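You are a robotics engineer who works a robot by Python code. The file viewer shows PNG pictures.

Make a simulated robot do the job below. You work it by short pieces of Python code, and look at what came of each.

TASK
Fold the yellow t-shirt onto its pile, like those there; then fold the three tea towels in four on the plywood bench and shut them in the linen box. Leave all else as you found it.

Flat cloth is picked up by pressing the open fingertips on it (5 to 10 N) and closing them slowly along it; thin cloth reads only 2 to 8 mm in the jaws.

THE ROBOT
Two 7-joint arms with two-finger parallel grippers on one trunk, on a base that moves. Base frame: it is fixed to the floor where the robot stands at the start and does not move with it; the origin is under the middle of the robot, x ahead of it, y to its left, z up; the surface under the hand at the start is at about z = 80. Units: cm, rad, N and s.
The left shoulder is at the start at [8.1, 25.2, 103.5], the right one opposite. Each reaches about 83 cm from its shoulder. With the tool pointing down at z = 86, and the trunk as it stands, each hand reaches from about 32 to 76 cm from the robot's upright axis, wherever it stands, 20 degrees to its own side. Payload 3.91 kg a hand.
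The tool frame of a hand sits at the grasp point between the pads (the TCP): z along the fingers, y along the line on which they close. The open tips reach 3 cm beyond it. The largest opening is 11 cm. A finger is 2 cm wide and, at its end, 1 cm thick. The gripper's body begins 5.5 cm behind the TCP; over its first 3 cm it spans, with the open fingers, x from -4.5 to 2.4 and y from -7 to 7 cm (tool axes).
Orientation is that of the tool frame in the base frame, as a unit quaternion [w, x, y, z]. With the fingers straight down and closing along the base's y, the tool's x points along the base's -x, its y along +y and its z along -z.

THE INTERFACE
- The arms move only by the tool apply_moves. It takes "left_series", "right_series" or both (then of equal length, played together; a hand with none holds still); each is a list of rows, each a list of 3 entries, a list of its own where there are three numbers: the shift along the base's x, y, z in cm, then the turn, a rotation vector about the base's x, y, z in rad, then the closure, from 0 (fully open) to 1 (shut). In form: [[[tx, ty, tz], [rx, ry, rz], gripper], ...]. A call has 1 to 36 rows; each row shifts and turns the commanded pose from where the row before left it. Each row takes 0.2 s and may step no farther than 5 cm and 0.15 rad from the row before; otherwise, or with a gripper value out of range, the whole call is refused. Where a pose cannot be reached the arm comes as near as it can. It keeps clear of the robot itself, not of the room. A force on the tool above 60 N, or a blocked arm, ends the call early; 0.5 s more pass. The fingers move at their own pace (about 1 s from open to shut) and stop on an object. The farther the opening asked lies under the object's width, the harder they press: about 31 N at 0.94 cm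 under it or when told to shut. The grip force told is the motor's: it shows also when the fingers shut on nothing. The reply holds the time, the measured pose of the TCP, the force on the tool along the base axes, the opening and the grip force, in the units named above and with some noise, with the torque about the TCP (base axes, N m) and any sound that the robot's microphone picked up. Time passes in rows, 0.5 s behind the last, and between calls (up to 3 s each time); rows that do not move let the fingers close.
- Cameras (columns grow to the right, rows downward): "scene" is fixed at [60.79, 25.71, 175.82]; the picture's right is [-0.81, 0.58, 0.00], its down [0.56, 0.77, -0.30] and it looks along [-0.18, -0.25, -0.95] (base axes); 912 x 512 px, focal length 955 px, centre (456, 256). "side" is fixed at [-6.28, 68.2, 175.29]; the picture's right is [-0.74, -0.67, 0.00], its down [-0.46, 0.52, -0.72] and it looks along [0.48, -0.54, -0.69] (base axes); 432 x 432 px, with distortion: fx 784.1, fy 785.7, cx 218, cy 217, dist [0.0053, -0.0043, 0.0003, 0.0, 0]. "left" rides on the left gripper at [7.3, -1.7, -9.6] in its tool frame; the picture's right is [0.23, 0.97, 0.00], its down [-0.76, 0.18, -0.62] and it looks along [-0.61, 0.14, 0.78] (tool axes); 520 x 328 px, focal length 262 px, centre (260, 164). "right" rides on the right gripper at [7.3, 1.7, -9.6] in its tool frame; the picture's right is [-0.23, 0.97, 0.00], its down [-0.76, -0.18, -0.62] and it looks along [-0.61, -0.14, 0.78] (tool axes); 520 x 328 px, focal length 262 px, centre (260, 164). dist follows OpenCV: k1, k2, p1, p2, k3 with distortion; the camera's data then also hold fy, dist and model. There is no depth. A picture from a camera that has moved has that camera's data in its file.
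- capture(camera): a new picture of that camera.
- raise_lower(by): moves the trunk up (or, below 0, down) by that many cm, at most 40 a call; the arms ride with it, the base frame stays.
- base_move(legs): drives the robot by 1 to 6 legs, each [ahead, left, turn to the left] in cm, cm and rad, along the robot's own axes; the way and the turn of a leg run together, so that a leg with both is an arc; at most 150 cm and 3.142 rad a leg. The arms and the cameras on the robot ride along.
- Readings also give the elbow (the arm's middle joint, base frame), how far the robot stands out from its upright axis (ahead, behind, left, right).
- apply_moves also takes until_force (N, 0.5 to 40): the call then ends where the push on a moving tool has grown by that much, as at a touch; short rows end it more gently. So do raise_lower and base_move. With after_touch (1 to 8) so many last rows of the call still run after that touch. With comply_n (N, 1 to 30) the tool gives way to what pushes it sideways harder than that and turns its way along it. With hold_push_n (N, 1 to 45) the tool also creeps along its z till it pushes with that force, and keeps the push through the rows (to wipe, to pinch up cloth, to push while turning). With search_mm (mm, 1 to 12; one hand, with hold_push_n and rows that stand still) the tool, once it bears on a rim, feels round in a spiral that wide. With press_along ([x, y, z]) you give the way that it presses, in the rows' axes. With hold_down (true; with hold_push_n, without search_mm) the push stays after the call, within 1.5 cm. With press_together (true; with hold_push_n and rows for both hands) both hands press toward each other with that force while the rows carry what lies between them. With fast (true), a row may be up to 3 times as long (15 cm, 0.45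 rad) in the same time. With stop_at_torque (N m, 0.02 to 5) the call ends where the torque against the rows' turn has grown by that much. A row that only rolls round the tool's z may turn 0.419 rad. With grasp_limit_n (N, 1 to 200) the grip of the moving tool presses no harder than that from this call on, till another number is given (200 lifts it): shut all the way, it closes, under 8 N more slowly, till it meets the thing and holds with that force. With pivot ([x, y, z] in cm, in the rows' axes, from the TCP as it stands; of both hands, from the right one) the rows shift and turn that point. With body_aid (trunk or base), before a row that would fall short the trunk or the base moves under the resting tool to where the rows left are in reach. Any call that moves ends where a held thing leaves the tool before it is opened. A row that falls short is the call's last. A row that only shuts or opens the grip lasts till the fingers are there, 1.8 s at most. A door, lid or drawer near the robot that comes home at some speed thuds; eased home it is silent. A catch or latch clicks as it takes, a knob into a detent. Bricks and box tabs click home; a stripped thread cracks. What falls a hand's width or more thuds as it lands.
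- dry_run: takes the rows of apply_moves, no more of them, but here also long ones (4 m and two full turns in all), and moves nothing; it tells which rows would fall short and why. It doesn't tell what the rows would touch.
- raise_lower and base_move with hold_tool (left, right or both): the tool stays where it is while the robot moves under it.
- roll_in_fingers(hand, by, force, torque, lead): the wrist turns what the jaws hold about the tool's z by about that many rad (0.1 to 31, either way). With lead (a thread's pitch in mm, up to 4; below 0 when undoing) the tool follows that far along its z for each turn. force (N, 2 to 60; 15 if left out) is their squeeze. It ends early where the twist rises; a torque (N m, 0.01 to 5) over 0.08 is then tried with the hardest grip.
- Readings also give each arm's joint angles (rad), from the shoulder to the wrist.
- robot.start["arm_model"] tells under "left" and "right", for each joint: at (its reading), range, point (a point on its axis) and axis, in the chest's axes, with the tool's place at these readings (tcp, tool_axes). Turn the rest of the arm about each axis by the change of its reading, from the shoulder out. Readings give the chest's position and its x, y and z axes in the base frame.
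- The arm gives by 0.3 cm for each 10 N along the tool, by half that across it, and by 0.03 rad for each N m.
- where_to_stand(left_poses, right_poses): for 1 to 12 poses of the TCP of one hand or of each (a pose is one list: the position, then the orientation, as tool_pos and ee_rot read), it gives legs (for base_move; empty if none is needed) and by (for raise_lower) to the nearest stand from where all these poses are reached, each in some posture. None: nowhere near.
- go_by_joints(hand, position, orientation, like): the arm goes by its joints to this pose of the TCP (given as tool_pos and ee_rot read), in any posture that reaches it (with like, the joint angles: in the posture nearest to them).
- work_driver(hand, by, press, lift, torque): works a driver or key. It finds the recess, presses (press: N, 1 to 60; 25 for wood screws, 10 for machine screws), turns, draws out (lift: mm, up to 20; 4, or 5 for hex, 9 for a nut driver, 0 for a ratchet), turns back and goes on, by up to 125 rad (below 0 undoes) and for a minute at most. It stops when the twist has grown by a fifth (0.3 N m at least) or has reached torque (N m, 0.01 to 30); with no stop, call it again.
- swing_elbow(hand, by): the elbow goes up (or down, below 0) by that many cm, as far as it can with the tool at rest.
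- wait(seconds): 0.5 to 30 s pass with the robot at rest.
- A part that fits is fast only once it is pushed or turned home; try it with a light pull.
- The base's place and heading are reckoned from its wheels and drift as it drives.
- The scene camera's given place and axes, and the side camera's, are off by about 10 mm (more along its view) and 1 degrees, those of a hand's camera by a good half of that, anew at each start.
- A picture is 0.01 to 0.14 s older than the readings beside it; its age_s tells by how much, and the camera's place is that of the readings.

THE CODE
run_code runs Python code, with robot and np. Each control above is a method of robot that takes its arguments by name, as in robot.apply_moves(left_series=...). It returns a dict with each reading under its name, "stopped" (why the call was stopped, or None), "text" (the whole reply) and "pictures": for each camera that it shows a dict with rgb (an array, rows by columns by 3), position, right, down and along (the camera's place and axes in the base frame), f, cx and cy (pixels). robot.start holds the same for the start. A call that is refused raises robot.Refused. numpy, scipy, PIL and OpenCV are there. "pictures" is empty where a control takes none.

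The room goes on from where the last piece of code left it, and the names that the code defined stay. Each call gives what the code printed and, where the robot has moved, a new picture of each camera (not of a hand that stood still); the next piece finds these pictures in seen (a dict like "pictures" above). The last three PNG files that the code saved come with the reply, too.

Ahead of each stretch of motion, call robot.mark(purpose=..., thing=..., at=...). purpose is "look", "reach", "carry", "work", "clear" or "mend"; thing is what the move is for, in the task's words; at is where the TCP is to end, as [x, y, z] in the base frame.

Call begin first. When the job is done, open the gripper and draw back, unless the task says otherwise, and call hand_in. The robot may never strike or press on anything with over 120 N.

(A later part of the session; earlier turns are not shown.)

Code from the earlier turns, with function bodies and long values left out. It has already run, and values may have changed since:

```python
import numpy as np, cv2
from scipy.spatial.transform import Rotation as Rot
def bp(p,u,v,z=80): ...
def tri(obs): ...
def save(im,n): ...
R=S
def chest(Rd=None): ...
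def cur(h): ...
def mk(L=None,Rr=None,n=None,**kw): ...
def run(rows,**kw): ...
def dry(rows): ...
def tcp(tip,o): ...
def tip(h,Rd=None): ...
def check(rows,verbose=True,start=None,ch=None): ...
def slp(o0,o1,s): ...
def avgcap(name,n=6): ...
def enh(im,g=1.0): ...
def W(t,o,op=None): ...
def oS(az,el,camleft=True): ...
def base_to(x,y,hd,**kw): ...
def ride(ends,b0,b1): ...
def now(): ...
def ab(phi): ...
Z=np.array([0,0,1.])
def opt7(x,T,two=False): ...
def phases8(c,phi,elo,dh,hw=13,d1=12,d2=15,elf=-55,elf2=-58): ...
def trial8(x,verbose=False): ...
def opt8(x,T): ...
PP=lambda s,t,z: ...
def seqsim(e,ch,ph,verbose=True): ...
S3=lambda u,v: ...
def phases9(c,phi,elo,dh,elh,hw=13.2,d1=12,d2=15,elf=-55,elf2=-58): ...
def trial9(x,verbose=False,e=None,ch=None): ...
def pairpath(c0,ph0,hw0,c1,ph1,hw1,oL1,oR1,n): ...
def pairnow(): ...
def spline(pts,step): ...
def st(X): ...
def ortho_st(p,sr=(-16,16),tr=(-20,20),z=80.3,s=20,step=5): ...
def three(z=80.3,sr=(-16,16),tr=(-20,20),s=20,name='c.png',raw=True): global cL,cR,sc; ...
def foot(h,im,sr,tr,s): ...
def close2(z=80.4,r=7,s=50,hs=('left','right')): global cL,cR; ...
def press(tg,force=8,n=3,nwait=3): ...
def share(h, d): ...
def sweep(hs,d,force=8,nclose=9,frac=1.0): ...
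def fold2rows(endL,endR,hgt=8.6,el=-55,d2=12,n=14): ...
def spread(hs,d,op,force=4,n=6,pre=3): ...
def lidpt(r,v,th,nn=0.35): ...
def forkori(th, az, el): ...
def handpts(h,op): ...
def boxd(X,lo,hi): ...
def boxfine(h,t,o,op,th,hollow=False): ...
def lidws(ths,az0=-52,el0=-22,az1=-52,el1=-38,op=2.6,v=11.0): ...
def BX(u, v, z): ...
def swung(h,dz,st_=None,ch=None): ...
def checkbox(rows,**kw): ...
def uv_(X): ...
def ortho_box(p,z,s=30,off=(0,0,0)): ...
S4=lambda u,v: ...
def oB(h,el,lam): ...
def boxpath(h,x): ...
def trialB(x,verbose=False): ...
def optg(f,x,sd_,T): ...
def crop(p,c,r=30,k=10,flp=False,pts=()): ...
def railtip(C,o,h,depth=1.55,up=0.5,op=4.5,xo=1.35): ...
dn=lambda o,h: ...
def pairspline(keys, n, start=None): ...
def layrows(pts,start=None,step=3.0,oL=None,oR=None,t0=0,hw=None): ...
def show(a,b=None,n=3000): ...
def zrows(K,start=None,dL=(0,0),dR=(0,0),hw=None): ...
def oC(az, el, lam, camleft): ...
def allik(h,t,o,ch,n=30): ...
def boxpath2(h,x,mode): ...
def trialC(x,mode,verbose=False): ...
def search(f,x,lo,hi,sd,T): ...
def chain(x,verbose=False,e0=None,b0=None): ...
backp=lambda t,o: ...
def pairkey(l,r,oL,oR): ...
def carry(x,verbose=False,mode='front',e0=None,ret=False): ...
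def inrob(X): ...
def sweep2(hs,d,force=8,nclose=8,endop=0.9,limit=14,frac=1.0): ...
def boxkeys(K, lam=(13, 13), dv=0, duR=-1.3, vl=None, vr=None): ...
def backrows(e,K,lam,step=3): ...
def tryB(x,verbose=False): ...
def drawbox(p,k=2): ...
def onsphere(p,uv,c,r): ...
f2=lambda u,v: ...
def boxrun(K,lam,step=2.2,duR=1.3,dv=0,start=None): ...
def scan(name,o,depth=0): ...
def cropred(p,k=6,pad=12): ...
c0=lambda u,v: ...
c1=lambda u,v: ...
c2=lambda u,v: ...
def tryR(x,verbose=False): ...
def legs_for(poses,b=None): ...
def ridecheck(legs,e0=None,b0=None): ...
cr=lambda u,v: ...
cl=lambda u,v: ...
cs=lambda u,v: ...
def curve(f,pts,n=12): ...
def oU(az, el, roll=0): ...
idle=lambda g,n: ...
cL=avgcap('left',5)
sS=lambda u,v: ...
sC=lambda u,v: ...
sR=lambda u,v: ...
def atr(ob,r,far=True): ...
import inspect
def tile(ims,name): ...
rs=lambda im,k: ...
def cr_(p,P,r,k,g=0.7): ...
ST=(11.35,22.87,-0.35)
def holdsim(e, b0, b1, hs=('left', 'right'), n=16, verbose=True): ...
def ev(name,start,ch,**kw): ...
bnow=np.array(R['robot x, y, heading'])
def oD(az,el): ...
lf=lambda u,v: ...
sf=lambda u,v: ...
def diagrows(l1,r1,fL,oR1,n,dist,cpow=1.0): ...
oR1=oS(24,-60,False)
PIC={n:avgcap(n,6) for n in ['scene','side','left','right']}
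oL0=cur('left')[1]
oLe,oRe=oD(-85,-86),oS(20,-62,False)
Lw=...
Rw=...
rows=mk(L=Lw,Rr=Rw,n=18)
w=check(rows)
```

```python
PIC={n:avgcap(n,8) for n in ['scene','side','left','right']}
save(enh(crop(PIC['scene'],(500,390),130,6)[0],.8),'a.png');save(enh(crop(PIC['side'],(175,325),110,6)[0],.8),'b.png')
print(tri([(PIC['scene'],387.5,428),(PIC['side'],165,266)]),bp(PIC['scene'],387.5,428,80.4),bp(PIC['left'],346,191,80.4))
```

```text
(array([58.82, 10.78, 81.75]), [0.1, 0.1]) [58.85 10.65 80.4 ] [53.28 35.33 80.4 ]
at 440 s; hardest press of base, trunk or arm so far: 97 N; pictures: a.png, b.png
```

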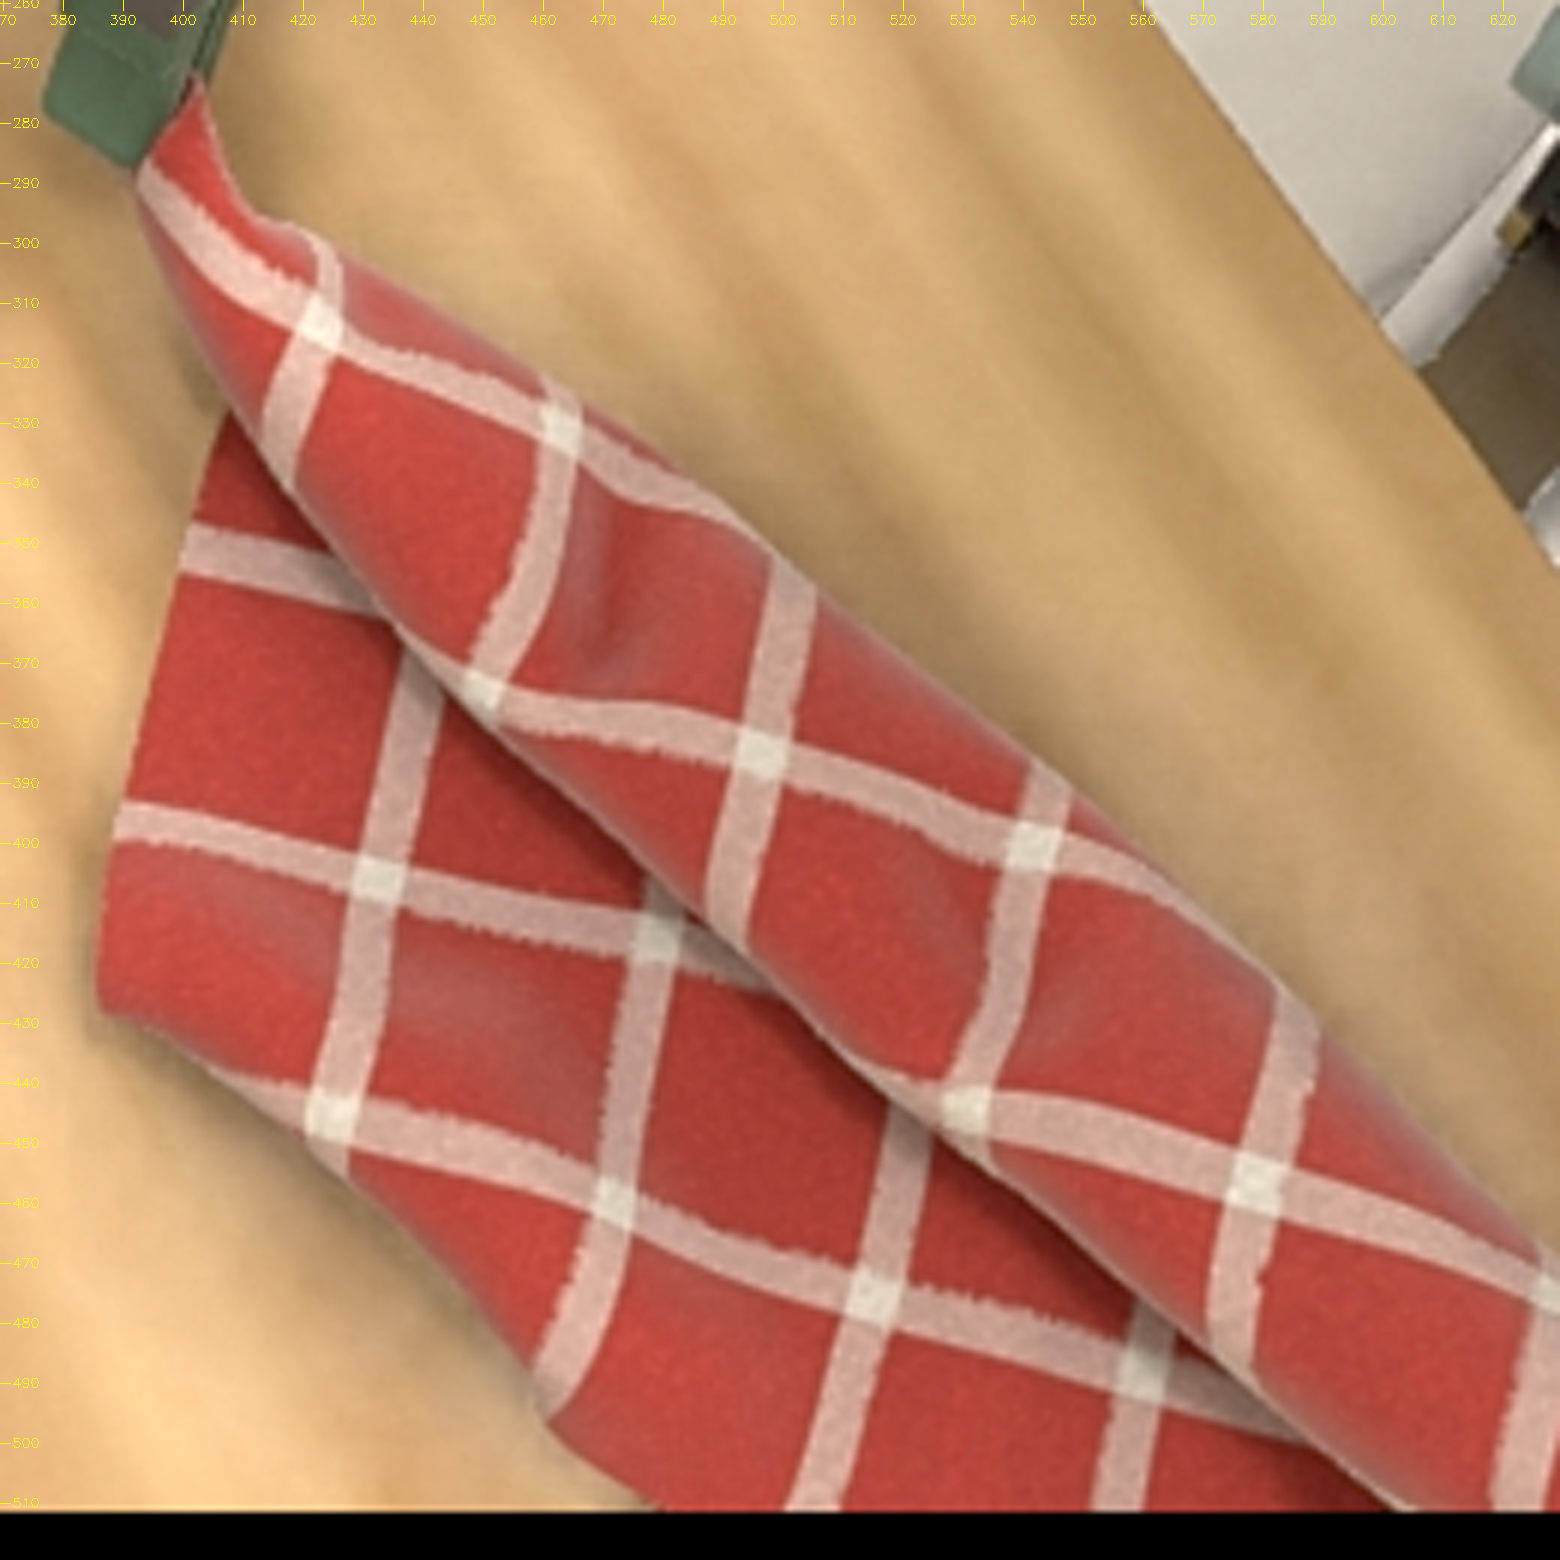

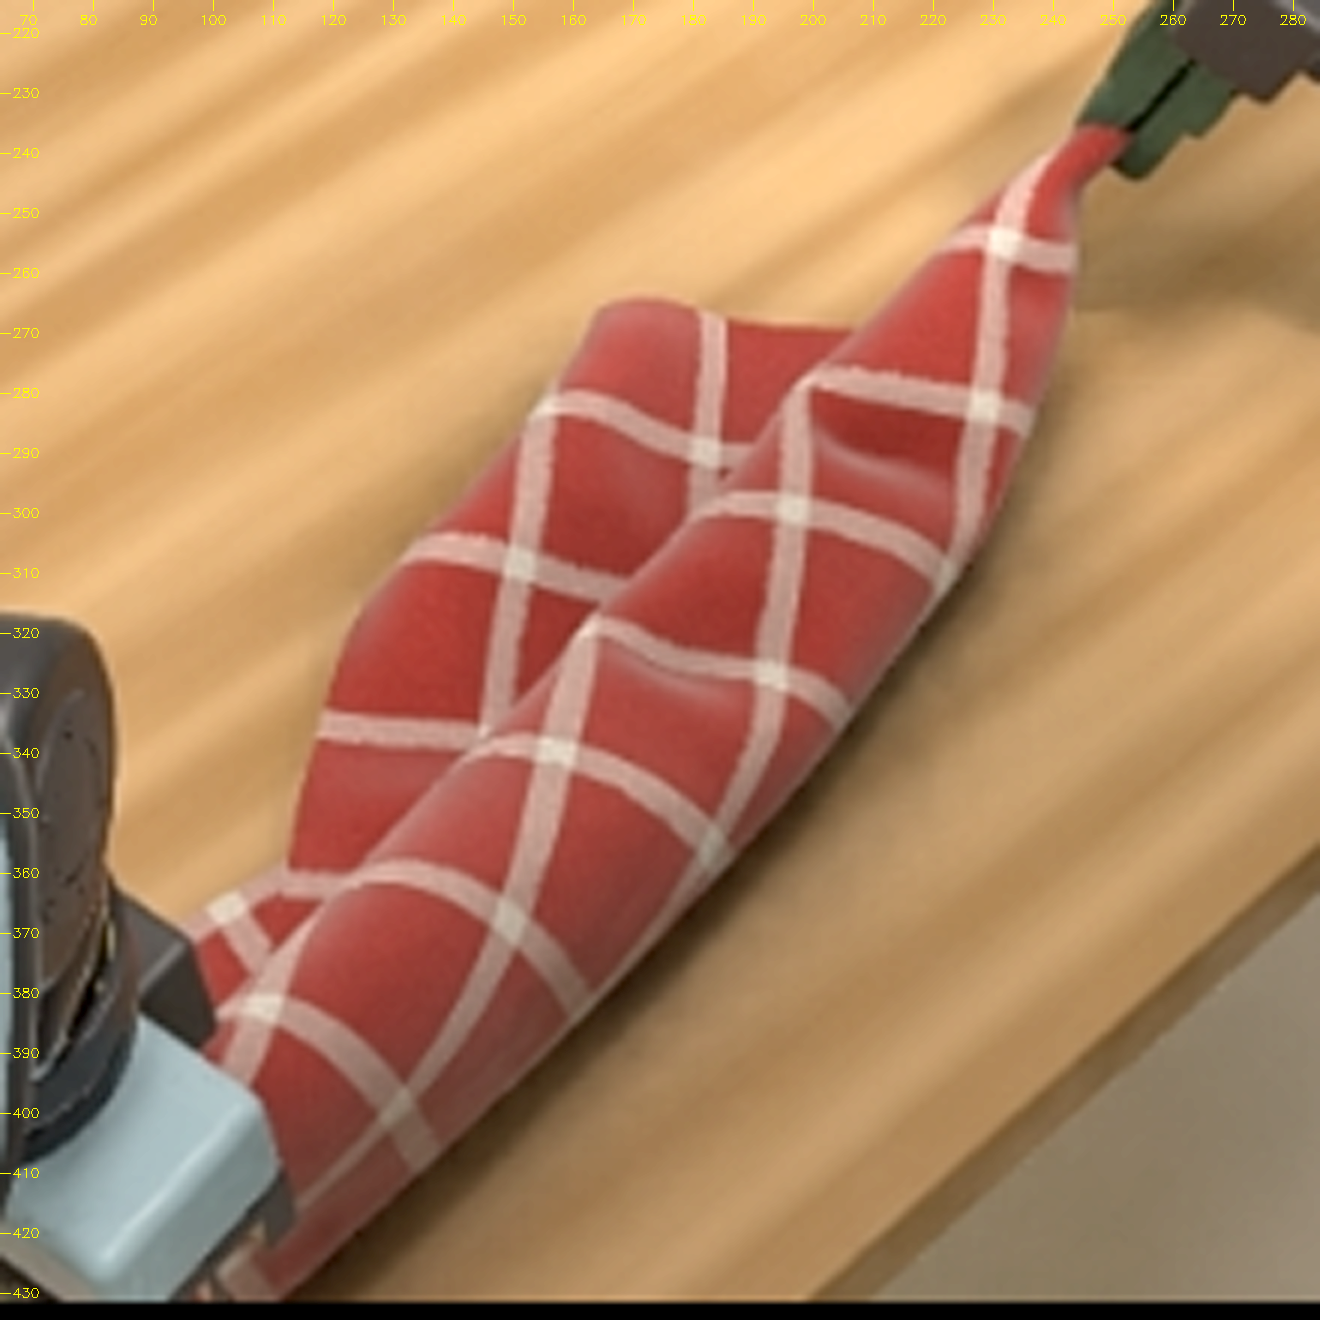

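```python
oLc=cur('left')[1]
for tL,lean,tR,oR_ in(((37,40.2,86),14,(38.5,-2,87.5),oS(20,-90,False)),((37,39.7,86),16,(38.5,-2.5,87.5),oS(10,-88,False)),((36,39.2,86),18,(38,-3,87.5),oS(10,-92,False))):
    oL_=Rot.from_rotvec([0,np.radians(lean),0])*oLc
    rows=mk(L=[W(tL,oL_)],Rr=[W(tR,oR_)],n=10);check(rows);e=dict(check.ends)
    e=ev('rel',e,chest(),L=[W(np.array(tL)+[1,1.5,3],slp(oL_,oS(-8,-90),.3)),W([43,34,91],oS(-8,-90))])
    e=holdsim(e,bnow,ST,('right',));print(e['left'][0])
```

```text
left clear {'Lwall': (2.7, 'elb')} elbow end [ 26.85  62.81 124.08] zmin 123.6 maxerr 0.0 q [ 1.81  0.39 -2.16  1.73  1.79 -1.07 -0.55]
right clear {'Rwall': (5.1, 'elb')} elbow end [ 32.46 -31.05 118.02] zmin 117.0 maxerr 0.0 q [ 1.25  1.27 -1.59  2.38  1.08 -1.34 -0.47]
rel 5 {'err': np.float64(0.0), 'clr': (1.7, 'lelb/Lwall'), 'ff': np.float64(36.4), 'lim': 0.13} {'left': array([ 1.91,  0.22, -2.1 ,  1.72,  1.65, -1.06, -0.55]), 'right': array([ 1.25,  1.27, -1.59,  2.38,  1.08, -1.34, -0.47])}
hold {'relb/Rwall': 5.3} err 0 {'left': array([ 1.91,  0.22, -2.1 ,  1.72,  1.65, -1.06, -0.55]), 'right': array([ 1.37,  0.69, -1.61,  2.09,  1.15, -1.48, -0.84])}
[51.11 12.37 94.  ]
left clear {'Lwall': (3.0, 'elb')} elbow end [ 27.24  62.2  123.71] zmin 123.6 maxerr 0.0 q [ 1.8   0.37 -2.15  1.69  1.83 -1.1  -0.58]
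right clear {'Rwall': (4.7, 'elb')} elbow end [ 31.68 -31.62 118.16] zmin 117.0 maxerr 0.0 q [ 1.21  1.29 -1.57  2.4   1.03 -1.32 -0.28]
rel 5 {'err': np.float64(0.0), 'clr': (2.1, 'lelb/Lwall'), 'ff': np.float64(37.2), 'lim': 0.11} {'left': array([ 1.91,  0.22, -2.1 ,  1.72,  1.65, -1.06, -0.55]), 'right': array([ 1.21,  1.29, -1.57,  2.4 ,  1.03, -1.32, -0.28])}
hold {'relb/Rwall': 4.7} err 0 {'left': array([ 1.91,  0.22, -2.1 ,  1.72,  1.65, -1.06, -0.55]), 'right': array([ 1.34,  0.72, -1.59,  2.12,  1.12, -1.46, -0.67])}
[51.11 12.37 94.  ]
left clear {'Lwall': (3.0, 'elb')} elbow end [ 27.38  61.98 123.51] zmin 123.5 maxerr 0.0 q [ 1.79  0.36 -2.15  1.7   1.85 -1.11 -0.57]
right clear {'Rwall': (4.8, 'elb')} elbow end [ 31.77 -31.6  118.32] zmin 117.1 maxerr 0.0 q [ 1.23  1.29 -1.57  2.37  1.12 -1.34 -0.33]
rel 5 {'err': np.float64(0.0), 'clr': (2.3, 'lelb/Lwall'), 'ff': np.float64(37.3), 'lim': 0.14} {'left': array([ 1.91,  0.22, -2.1 ,  1.72,  1.65, -1.06, -0.55]), 'right': array([ 1.23,  1.29, -1.57,  2.37,  1.12, -1.34, -0.33])}
hold {'relb/Rwall': 4.7} err 0 {'left': array([ 1.91,  0.22, -2.1 ,  1.72,  1.65, -1.06, -0.55]), 'right': array([ 1.36,  0.71, -1.59,  2.08,  1.18, -1.5 , -0.7 ])}
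[51.11 12.37 94.  ]
at 440 s; hardest press of base, trunk or arm so far: 97 N; pictures: none, as the robot has not moved
```

```python
tL,tR,oR_=(36,39.2,86),(38,-3,87.5),oS(12,-92,False);oL_=Rot.from_rotvec([0,np.radians(18),0])*oLc
rows=mk(L=[W(tL,oL_)],Rr=[W(tR,oR_)],n=10);w=check(rows)
if w>2 and dry(rows):
    robot.mark(purpose='mend',thing='red tea towel',at=list(map(float,tcp(tR,oR_))))
    run(rows);print(R['stopped'],tip('left'),tip('right'),R['left_opening'],R['right_opening'],R['left_force'],R['right_force'],R['left_elbow'],R['left_joint angles'])
```

```text
left clear {'Lwall': (3.0, 'elb')} elbow end [ 27.38  61.98 123.51] zmin 123.5 maxerr 0.0 q [ 1.79  0.36 -2.15  1.7   1.85 -1.11 -0.57]
right clear {'Rwall': (4.8, 'elb')} elbow end [ 31.8  -31.58 118.34] zmin 117.1 maxerr 0.0 q [ 1.23  1.29 -1.58  2.37  1.12 -1.34 -0.37]
10 rows: every row is in reach
None [35.94 39.1  86.  ] [37.98 -2.99 87.48] 0.22 0.19 [-0.2, 0.1, 0.0] [-0.5, 1.0, -0.3] [27.38, 62.0, 123.29] [1.784, 0.367, -2.138, 1.698, 1.848, -1.122, -0.578]
at 442 s; hardest press of base, trunk or arm so far: 97 N; pictures: scene, right, left, side
```

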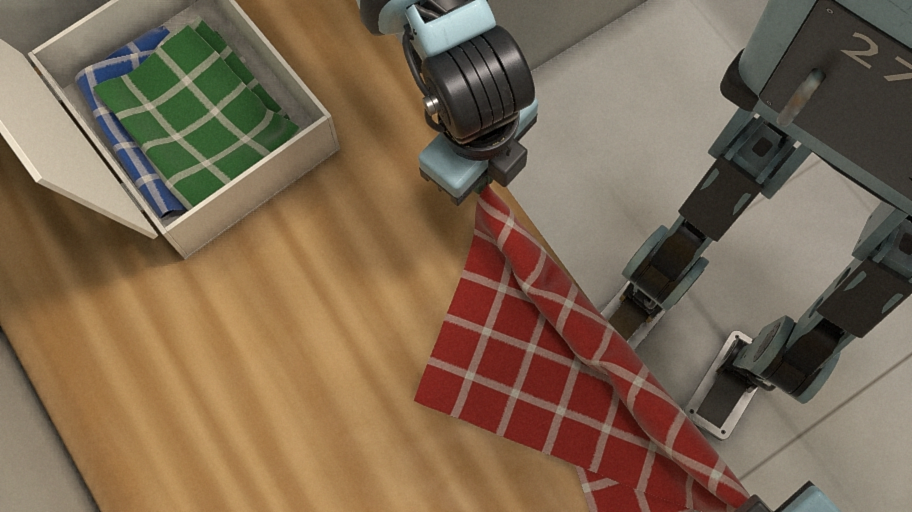

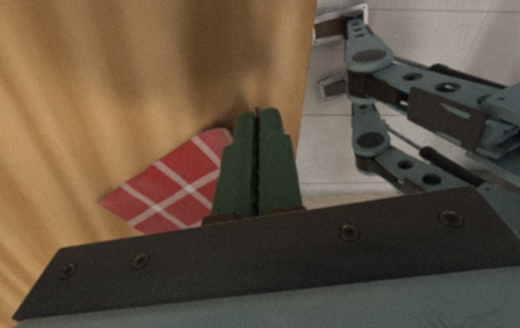

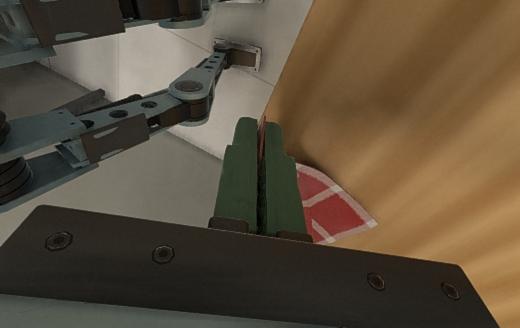

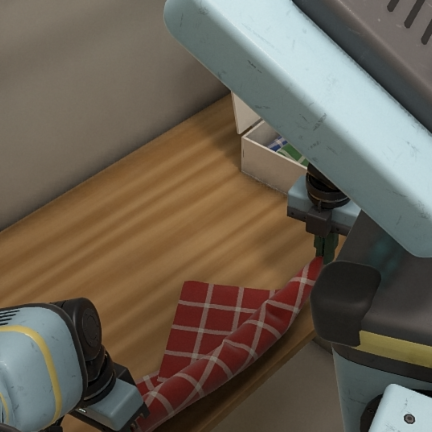

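```python
PIC={n:avgcap(n,8) for n in ['scene','side','left','right']}
save(enh(crop(PIC['scene'],(450,360),70,9)[0],.8),'a.png')
C11=bp(PIC['scene'],414.3,401,80.2);h1=bp(PIC['scene'],446,317,80.2);print(C11,h1,np.degrees(np.arctan2(*(C11-h1)[[1,0]])),tri([(PIC['scene'],414.3,401),(PIC['side'],184.5,281),(PIC['right'],98,202)]))
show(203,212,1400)
```

```text
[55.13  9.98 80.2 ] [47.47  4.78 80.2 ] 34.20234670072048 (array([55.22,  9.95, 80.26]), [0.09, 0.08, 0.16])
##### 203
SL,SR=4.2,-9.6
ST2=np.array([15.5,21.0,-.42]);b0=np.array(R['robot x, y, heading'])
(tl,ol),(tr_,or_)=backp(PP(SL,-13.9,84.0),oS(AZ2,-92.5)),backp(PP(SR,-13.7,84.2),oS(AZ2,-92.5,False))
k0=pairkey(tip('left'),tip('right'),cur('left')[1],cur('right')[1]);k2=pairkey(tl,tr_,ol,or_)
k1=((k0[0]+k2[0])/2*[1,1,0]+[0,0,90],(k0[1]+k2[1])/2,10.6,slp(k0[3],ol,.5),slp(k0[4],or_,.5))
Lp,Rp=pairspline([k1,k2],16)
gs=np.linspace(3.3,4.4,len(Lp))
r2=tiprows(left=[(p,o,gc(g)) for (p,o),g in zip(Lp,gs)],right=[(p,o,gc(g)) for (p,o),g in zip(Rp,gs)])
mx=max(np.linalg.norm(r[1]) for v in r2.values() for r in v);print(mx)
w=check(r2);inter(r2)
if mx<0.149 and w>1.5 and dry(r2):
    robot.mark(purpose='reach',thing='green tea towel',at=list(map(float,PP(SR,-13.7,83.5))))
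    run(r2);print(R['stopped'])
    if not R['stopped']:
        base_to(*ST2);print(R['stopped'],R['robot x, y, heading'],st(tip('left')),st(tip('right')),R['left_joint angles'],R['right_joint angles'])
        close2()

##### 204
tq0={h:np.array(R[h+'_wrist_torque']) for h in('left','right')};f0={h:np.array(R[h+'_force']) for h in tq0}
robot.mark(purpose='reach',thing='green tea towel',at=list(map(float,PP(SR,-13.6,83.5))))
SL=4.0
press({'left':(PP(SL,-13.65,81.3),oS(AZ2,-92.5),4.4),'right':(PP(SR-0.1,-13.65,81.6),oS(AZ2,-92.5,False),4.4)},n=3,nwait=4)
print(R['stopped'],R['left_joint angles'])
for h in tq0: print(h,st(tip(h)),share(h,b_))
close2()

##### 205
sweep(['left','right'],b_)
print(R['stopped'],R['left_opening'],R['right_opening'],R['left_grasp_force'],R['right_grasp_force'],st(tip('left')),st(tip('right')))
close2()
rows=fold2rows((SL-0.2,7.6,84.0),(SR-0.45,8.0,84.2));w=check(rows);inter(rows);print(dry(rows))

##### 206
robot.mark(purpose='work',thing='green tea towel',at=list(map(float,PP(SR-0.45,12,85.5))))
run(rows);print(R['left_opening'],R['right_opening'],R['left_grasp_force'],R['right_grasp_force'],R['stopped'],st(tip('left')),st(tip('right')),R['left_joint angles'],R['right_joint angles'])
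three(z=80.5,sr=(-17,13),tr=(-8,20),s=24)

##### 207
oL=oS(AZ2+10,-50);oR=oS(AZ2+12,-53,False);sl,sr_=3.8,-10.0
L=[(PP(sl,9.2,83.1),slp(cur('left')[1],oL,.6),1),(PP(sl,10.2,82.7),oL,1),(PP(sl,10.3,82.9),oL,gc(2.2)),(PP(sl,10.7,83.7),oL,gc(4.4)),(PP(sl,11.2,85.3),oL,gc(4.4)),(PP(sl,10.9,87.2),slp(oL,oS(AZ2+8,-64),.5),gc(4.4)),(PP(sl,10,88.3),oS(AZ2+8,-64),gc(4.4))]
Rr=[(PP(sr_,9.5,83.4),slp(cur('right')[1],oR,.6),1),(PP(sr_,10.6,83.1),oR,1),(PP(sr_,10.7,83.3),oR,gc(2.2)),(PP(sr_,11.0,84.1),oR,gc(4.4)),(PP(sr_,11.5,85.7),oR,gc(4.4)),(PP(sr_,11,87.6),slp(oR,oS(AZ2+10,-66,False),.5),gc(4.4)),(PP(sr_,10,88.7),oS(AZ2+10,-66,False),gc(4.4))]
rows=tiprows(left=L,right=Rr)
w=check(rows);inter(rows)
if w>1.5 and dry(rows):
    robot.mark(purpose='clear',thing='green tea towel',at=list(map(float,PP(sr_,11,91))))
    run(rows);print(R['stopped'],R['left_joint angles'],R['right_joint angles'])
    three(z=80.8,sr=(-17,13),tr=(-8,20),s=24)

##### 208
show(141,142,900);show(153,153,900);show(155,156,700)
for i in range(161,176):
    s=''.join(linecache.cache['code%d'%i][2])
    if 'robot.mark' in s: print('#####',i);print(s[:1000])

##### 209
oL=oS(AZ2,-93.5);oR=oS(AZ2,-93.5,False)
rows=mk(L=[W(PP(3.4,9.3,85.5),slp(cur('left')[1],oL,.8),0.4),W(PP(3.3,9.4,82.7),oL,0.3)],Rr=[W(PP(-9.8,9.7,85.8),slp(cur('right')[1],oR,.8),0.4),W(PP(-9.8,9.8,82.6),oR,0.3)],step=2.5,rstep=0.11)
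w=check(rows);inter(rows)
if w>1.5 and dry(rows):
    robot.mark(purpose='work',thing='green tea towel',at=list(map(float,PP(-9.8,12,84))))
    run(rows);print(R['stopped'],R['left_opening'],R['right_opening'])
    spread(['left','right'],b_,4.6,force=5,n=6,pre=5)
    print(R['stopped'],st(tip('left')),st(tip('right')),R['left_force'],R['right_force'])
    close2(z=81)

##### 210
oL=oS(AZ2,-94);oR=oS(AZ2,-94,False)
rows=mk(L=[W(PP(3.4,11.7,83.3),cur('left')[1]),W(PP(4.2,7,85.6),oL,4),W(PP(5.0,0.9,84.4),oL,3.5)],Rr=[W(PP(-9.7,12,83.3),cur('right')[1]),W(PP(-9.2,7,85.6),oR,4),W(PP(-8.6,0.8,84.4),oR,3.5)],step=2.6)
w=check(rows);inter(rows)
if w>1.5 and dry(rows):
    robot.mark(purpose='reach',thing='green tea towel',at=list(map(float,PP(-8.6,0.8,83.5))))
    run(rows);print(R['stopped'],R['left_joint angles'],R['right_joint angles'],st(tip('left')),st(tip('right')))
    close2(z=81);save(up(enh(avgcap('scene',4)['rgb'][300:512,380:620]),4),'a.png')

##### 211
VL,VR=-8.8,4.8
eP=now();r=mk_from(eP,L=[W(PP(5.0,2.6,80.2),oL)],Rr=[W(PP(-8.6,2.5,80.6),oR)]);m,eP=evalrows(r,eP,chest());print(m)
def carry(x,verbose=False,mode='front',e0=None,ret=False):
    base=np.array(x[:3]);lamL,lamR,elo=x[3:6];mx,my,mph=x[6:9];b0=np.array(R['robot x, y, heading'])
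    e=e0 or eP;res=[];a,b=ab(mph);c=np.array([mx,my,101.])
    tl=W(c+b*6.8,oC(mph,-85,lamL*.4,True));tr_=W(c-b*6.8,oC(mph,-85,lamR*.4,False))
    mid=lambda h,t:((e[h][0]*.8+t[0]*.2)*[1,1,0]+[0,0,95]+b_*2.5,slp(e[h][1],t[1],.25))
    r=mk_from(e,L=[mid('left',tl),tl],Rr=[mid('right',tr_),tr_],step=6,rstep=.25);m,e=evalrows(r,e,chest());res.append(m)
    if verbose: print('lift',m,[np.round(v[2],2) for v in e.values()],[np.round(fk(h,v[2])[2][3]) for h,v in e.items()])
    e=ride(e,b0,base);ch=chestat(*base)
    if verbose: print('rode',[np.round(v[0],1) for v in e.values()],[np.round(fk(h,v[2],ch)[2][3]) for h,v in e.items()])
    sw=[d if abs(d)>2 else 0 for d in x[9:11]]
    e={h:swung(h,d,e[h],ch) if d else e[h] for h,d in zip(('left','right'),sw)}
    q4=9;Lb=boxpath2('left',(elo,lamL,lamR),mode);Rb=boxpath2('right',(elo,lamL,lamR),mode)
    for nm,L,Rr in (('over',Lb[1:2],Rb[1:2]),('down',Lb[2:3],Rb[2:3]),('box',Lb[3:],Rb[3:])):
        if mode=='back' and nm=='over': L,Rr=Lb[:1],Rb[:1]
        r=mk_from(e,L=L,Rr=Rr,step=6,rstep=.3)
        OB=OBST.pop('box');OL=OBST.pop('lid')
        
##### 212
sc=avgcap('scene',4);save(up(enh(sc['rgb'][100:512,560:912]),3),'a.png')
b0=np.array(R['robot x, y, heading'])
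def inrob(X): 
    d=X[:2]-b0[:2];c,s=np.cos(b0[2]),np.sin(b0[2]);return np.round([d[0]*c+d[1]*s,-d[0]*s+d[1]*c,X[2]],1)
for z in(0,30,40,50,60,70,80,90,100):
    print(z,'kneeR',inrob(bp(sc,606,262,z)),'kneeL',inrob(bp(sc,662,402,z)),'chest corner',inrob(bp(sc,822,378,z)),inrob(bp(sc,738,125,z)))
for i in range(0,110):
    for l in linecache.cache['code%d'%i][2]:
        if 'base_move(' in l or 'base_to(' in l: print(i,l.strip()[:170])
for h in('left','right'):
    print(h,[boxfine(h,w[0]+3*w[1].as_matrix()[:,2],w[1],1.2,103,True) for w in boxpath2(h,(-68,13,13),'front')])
at 442 s; hardest press of base, trunk or arm so far: 97 N; pictures: a.png
```

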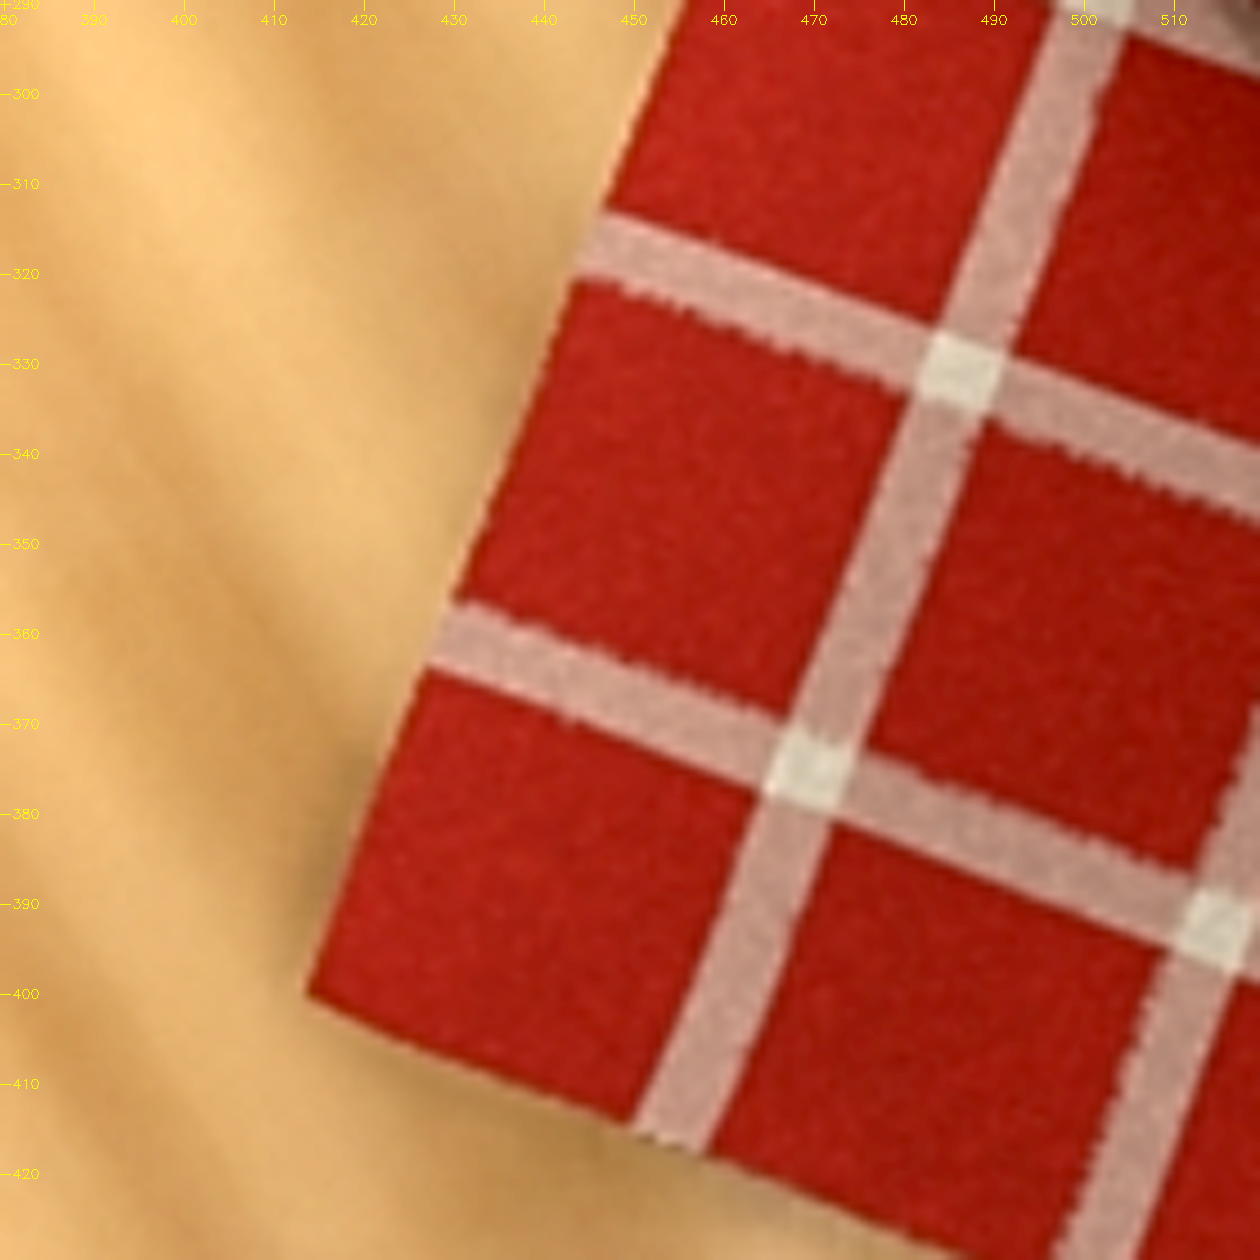

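```python
AH=34.2;hh,nn=ab(AH);oPin=oS(AH-90,-91.5);OPN=3.7
tPin=np.array([55.15,9.95,0])-1.25*hh+(OPN/2-0.3)*nn
bnow=np.array(R['robot x, y, heading'])
pre=ride({'left':(tPin+Z*86.5,oPin,None)},ST,bnow)['left'];print(tPin,pre[0])
oLc=cur('left')[1]
rows=mk(L=[W([40,38.5,84.0],slp(oLc,pre[1],.45),0),W([42,38.3,84.3],slp(oLc,pre[1],.62),2.8),W([44,37.5,87],slp(oLc,pre[1],.85),OPN),W(pre[0],pre[1],OPN)],n=10);w=check(rows);e={**now(),**check.ends}
e=holdsim(e,bnow,ST,('right',));print(e['left'][0],legs_for([ST]))
if w>1.8 and dry(rows):
    robot.mark(purpose='clear',thing='red tea towel',at=list(map(float,tcp(pre[0],pre[1]))))
    run(rows);print(R['stopped'],tip('left'),R['left_opening'],R['left_elbow'])
```

```text
[53.24 10.53  0.  ] [45.81 33.78 86.5 ]
left clear {'Lwall': (4.0, 'elb')} elbow end [ 30.65  55.35 123.73] zmin 122.5 maxerr 0.0 q [ 1.79  0.15 -2.1   1.51  1.65 -1.06 -0.87]
hold {'relb/Rwall': 4.7} err 0 {'left': array([ 1.79,  0.15, -2.1 ,  1.51,  1.65, -1.06, -0.87]), 'right': array([ 1.38,  0.71, -1.61,  2.08,  1.19, -1.48, -0.73])}
[53.29 10.46 89.5 ] [[6.632083543896397, 4.098163073719535, -0.63]]
10 rows: every row is in reach
None [45.78 33.75 86.5 ] 3.56 [30.69, 55.19, 123.8]
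at 445 s; hardest press of base, trunk or arm so far: 97 N; pictures: scene, left, side
```

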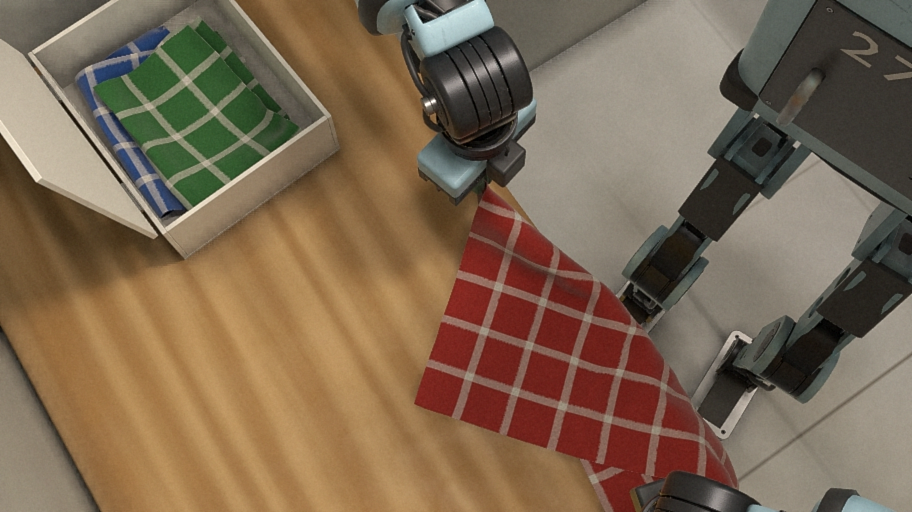

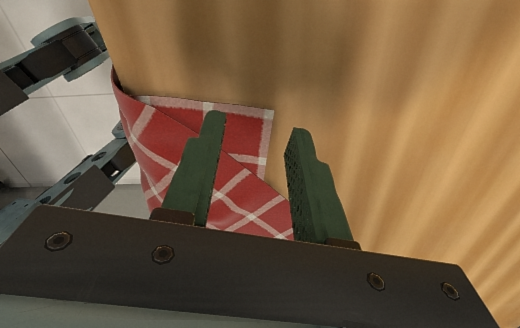

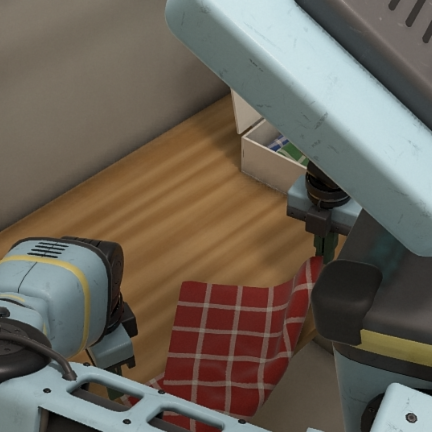

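```python
robot.mark(purpose='reach',thing='red tea towel',at=list(map(float,tPin+Z*89.5)))
base_to(*ST,hold_tool='right');print(R['stopped'],R['robot x, y, heading'],tip('left'),tip('right'),R['right_opening'],R['right_elbow'],R['left_joint angles'],R['right_joint angles'])
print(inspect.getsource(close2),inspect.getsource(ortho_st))
```

```text
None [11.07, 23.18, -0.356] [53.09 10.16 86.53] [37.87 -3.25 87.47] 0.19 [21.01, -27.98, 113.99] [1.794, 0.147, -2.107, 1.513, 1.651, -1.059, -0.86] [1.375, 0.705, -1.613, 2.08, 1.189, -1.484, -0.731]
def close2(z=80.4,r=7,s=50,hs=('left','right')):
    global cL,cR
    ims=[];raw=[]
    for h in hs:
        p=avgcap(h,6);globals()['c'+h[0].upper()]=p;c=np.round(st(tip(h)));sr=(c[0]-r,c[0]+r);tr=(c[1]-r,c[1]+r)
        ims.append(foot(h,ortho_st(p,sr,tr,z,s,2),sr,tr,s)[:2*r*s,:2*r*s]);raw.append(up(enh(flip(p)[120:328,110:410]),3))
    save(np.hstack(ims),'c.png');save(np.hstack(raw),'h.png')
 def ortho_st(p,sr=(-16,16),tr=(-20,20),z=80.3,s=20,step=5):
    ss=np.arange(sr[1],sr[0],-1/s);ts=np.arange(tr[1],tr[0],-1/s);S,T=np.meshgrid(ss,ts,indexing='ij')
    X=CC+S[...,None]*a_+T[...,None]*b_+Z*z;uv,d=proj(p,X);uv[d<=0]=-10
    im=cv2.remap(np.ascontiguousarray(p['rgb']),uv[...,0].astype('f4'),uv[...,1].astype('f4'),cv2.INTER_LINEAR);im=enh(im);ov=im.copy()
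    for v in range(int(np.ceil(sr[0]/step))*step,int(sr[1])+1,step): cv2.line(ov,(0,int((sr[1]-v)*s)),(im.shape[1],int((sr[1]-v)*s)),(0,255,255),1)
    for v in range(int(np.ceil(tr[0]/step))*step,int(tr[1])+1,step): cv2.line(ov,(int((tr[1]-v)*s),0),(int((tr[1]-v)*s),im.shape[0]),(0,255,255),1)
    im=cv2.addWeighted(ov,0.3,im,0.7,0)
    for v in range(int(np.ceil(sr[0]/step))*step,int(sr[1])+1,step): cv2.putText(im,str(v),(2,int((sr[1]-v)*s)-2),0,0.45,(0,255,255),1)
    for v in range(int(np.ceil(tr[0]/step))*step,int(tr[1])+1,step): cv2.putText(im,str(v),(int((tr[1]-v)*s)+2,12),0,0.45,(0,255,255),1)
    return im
at 450 s; hardest press of base, trunk or arm so far: 97 N; pictures: scene, left, side
```

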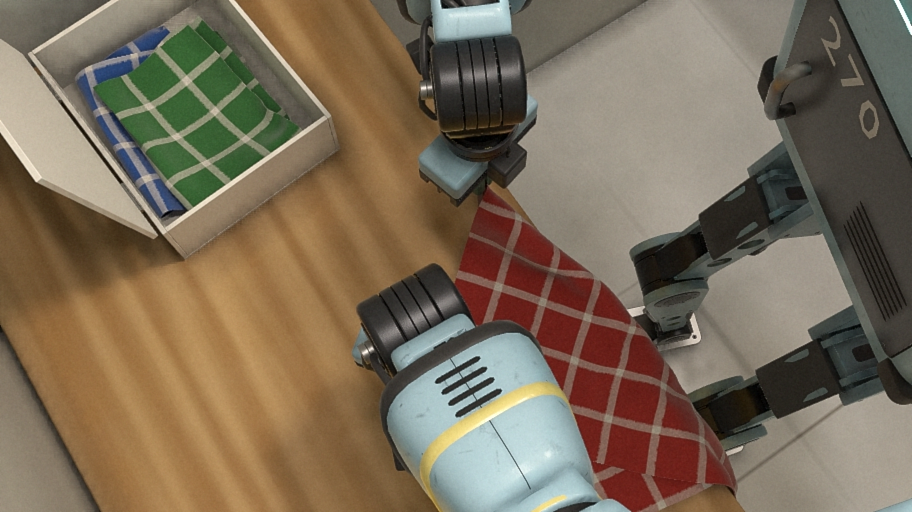

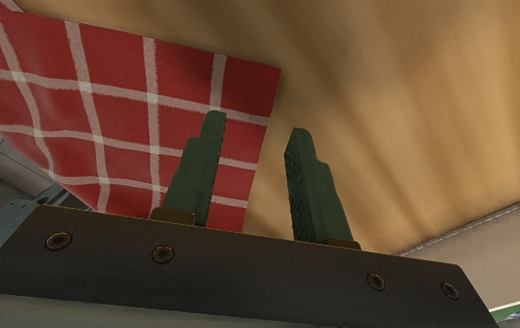

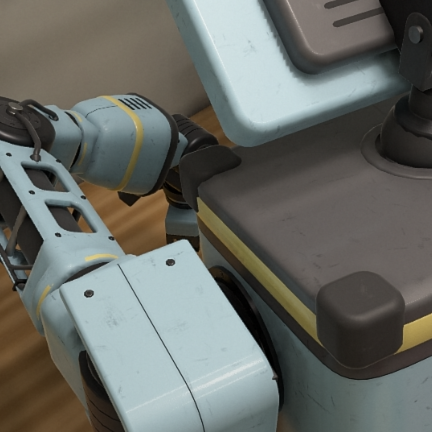

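```python
close2(z=80.1,hs=('left',))
c_=bp(cL,281,68.5,80.1);h2=bp(cL,256,168,80.1);e2=bp(cL,149,37,80.1)
print(c_,h2,np.degrees(np.arctan2(*(c_-h2)[[1,0]])),np.degrees(np.arctan2(*(e2-c_)[[1,0]])),(c_-tip('left'))@hh,(c_-tip('left'))@nn)
save(enh(crop(cL,(260,100),70,7)[0],.8),'a.png')
```

```text
[55.15 10.26 80.1 ] [47.57  4.84 80.1 ] 35.58297428413635 124.38908449475935 1.7607196761250319 -1.0758096070653125
at 450 s; hardest press of base, trunk or arm so far: 97 N; pictures: c.png, h.png, a.png
```

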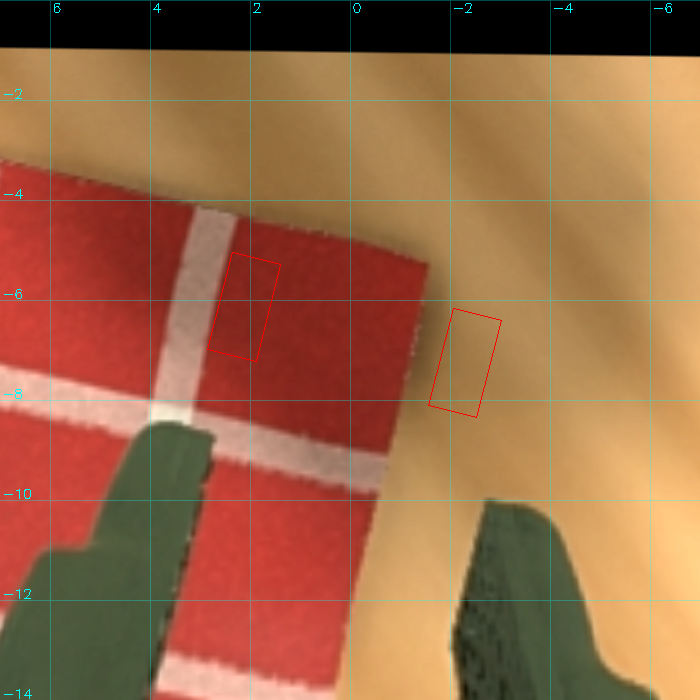

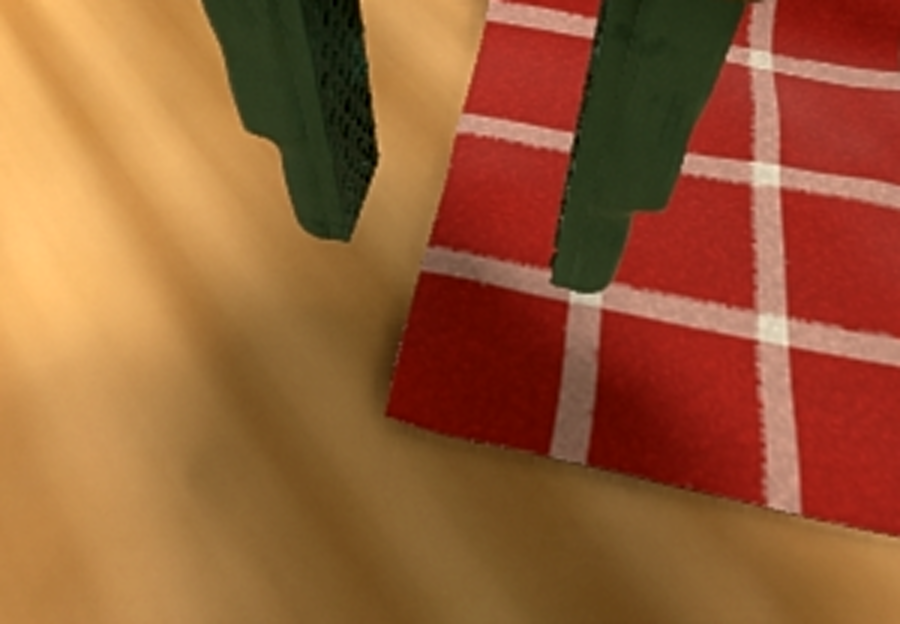

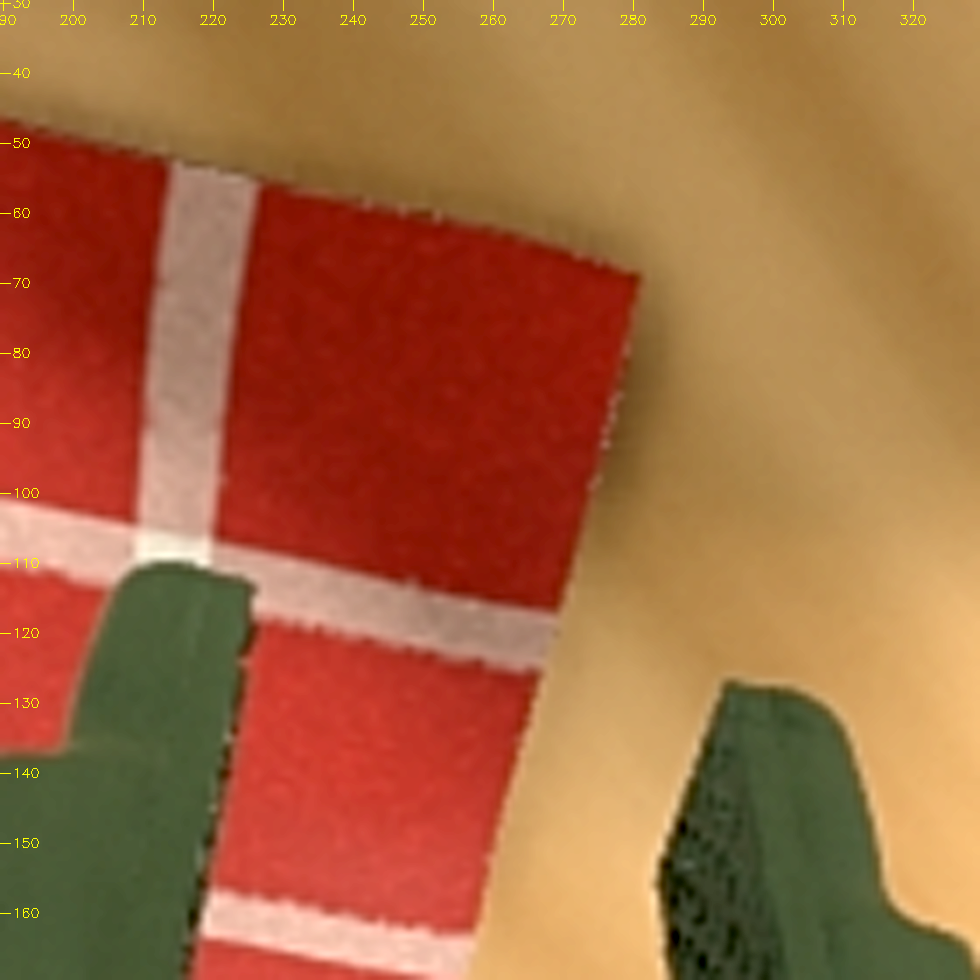

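```python
AH=35.0;hh,nn=ab(AH);oPin=oS(AH-90,-91.5)
tPin=np.array([c_[0],c_[1],0])-1.35*hh+(3.56/2-0.3)*nn
tq0={h:np.array(R[h+'_wrist_torque']) for h in('left','right')};f0={h:np.array(R[h+'_force']) for h in tq0}
robot.mark(purpose='reach',thing='red tea towel',at=list(map(float,tPin+Z*83)))
rows=mk(L=[W(tPin+Z*81.3,oPin)],n=4)
if check(rows)>1:
    run(rows);press({'left':(tPin+Z*80.7,oPin,OPN)},n=1,nwait=5)
    print(R['stopped'],tip('left'),share('left',nn),R['left_opening']);close2(z=80.1,hs=('left',))
```

```text
left clear {} elbow end [ 53.31  35.88 120.45] zmin 120.5 maxerr 0.0 q [ 1.69  0.12 -2.15  1.42  1.6  -1.   -0.86]
None [53.2  10.63 79.79] (1.79, array([0.2, 1. , 9.8])) 3.56
at 453 s; hardest press of base, trunk or arm so far: 97 N; pictures: scene, left, side, c.png, h.png
```

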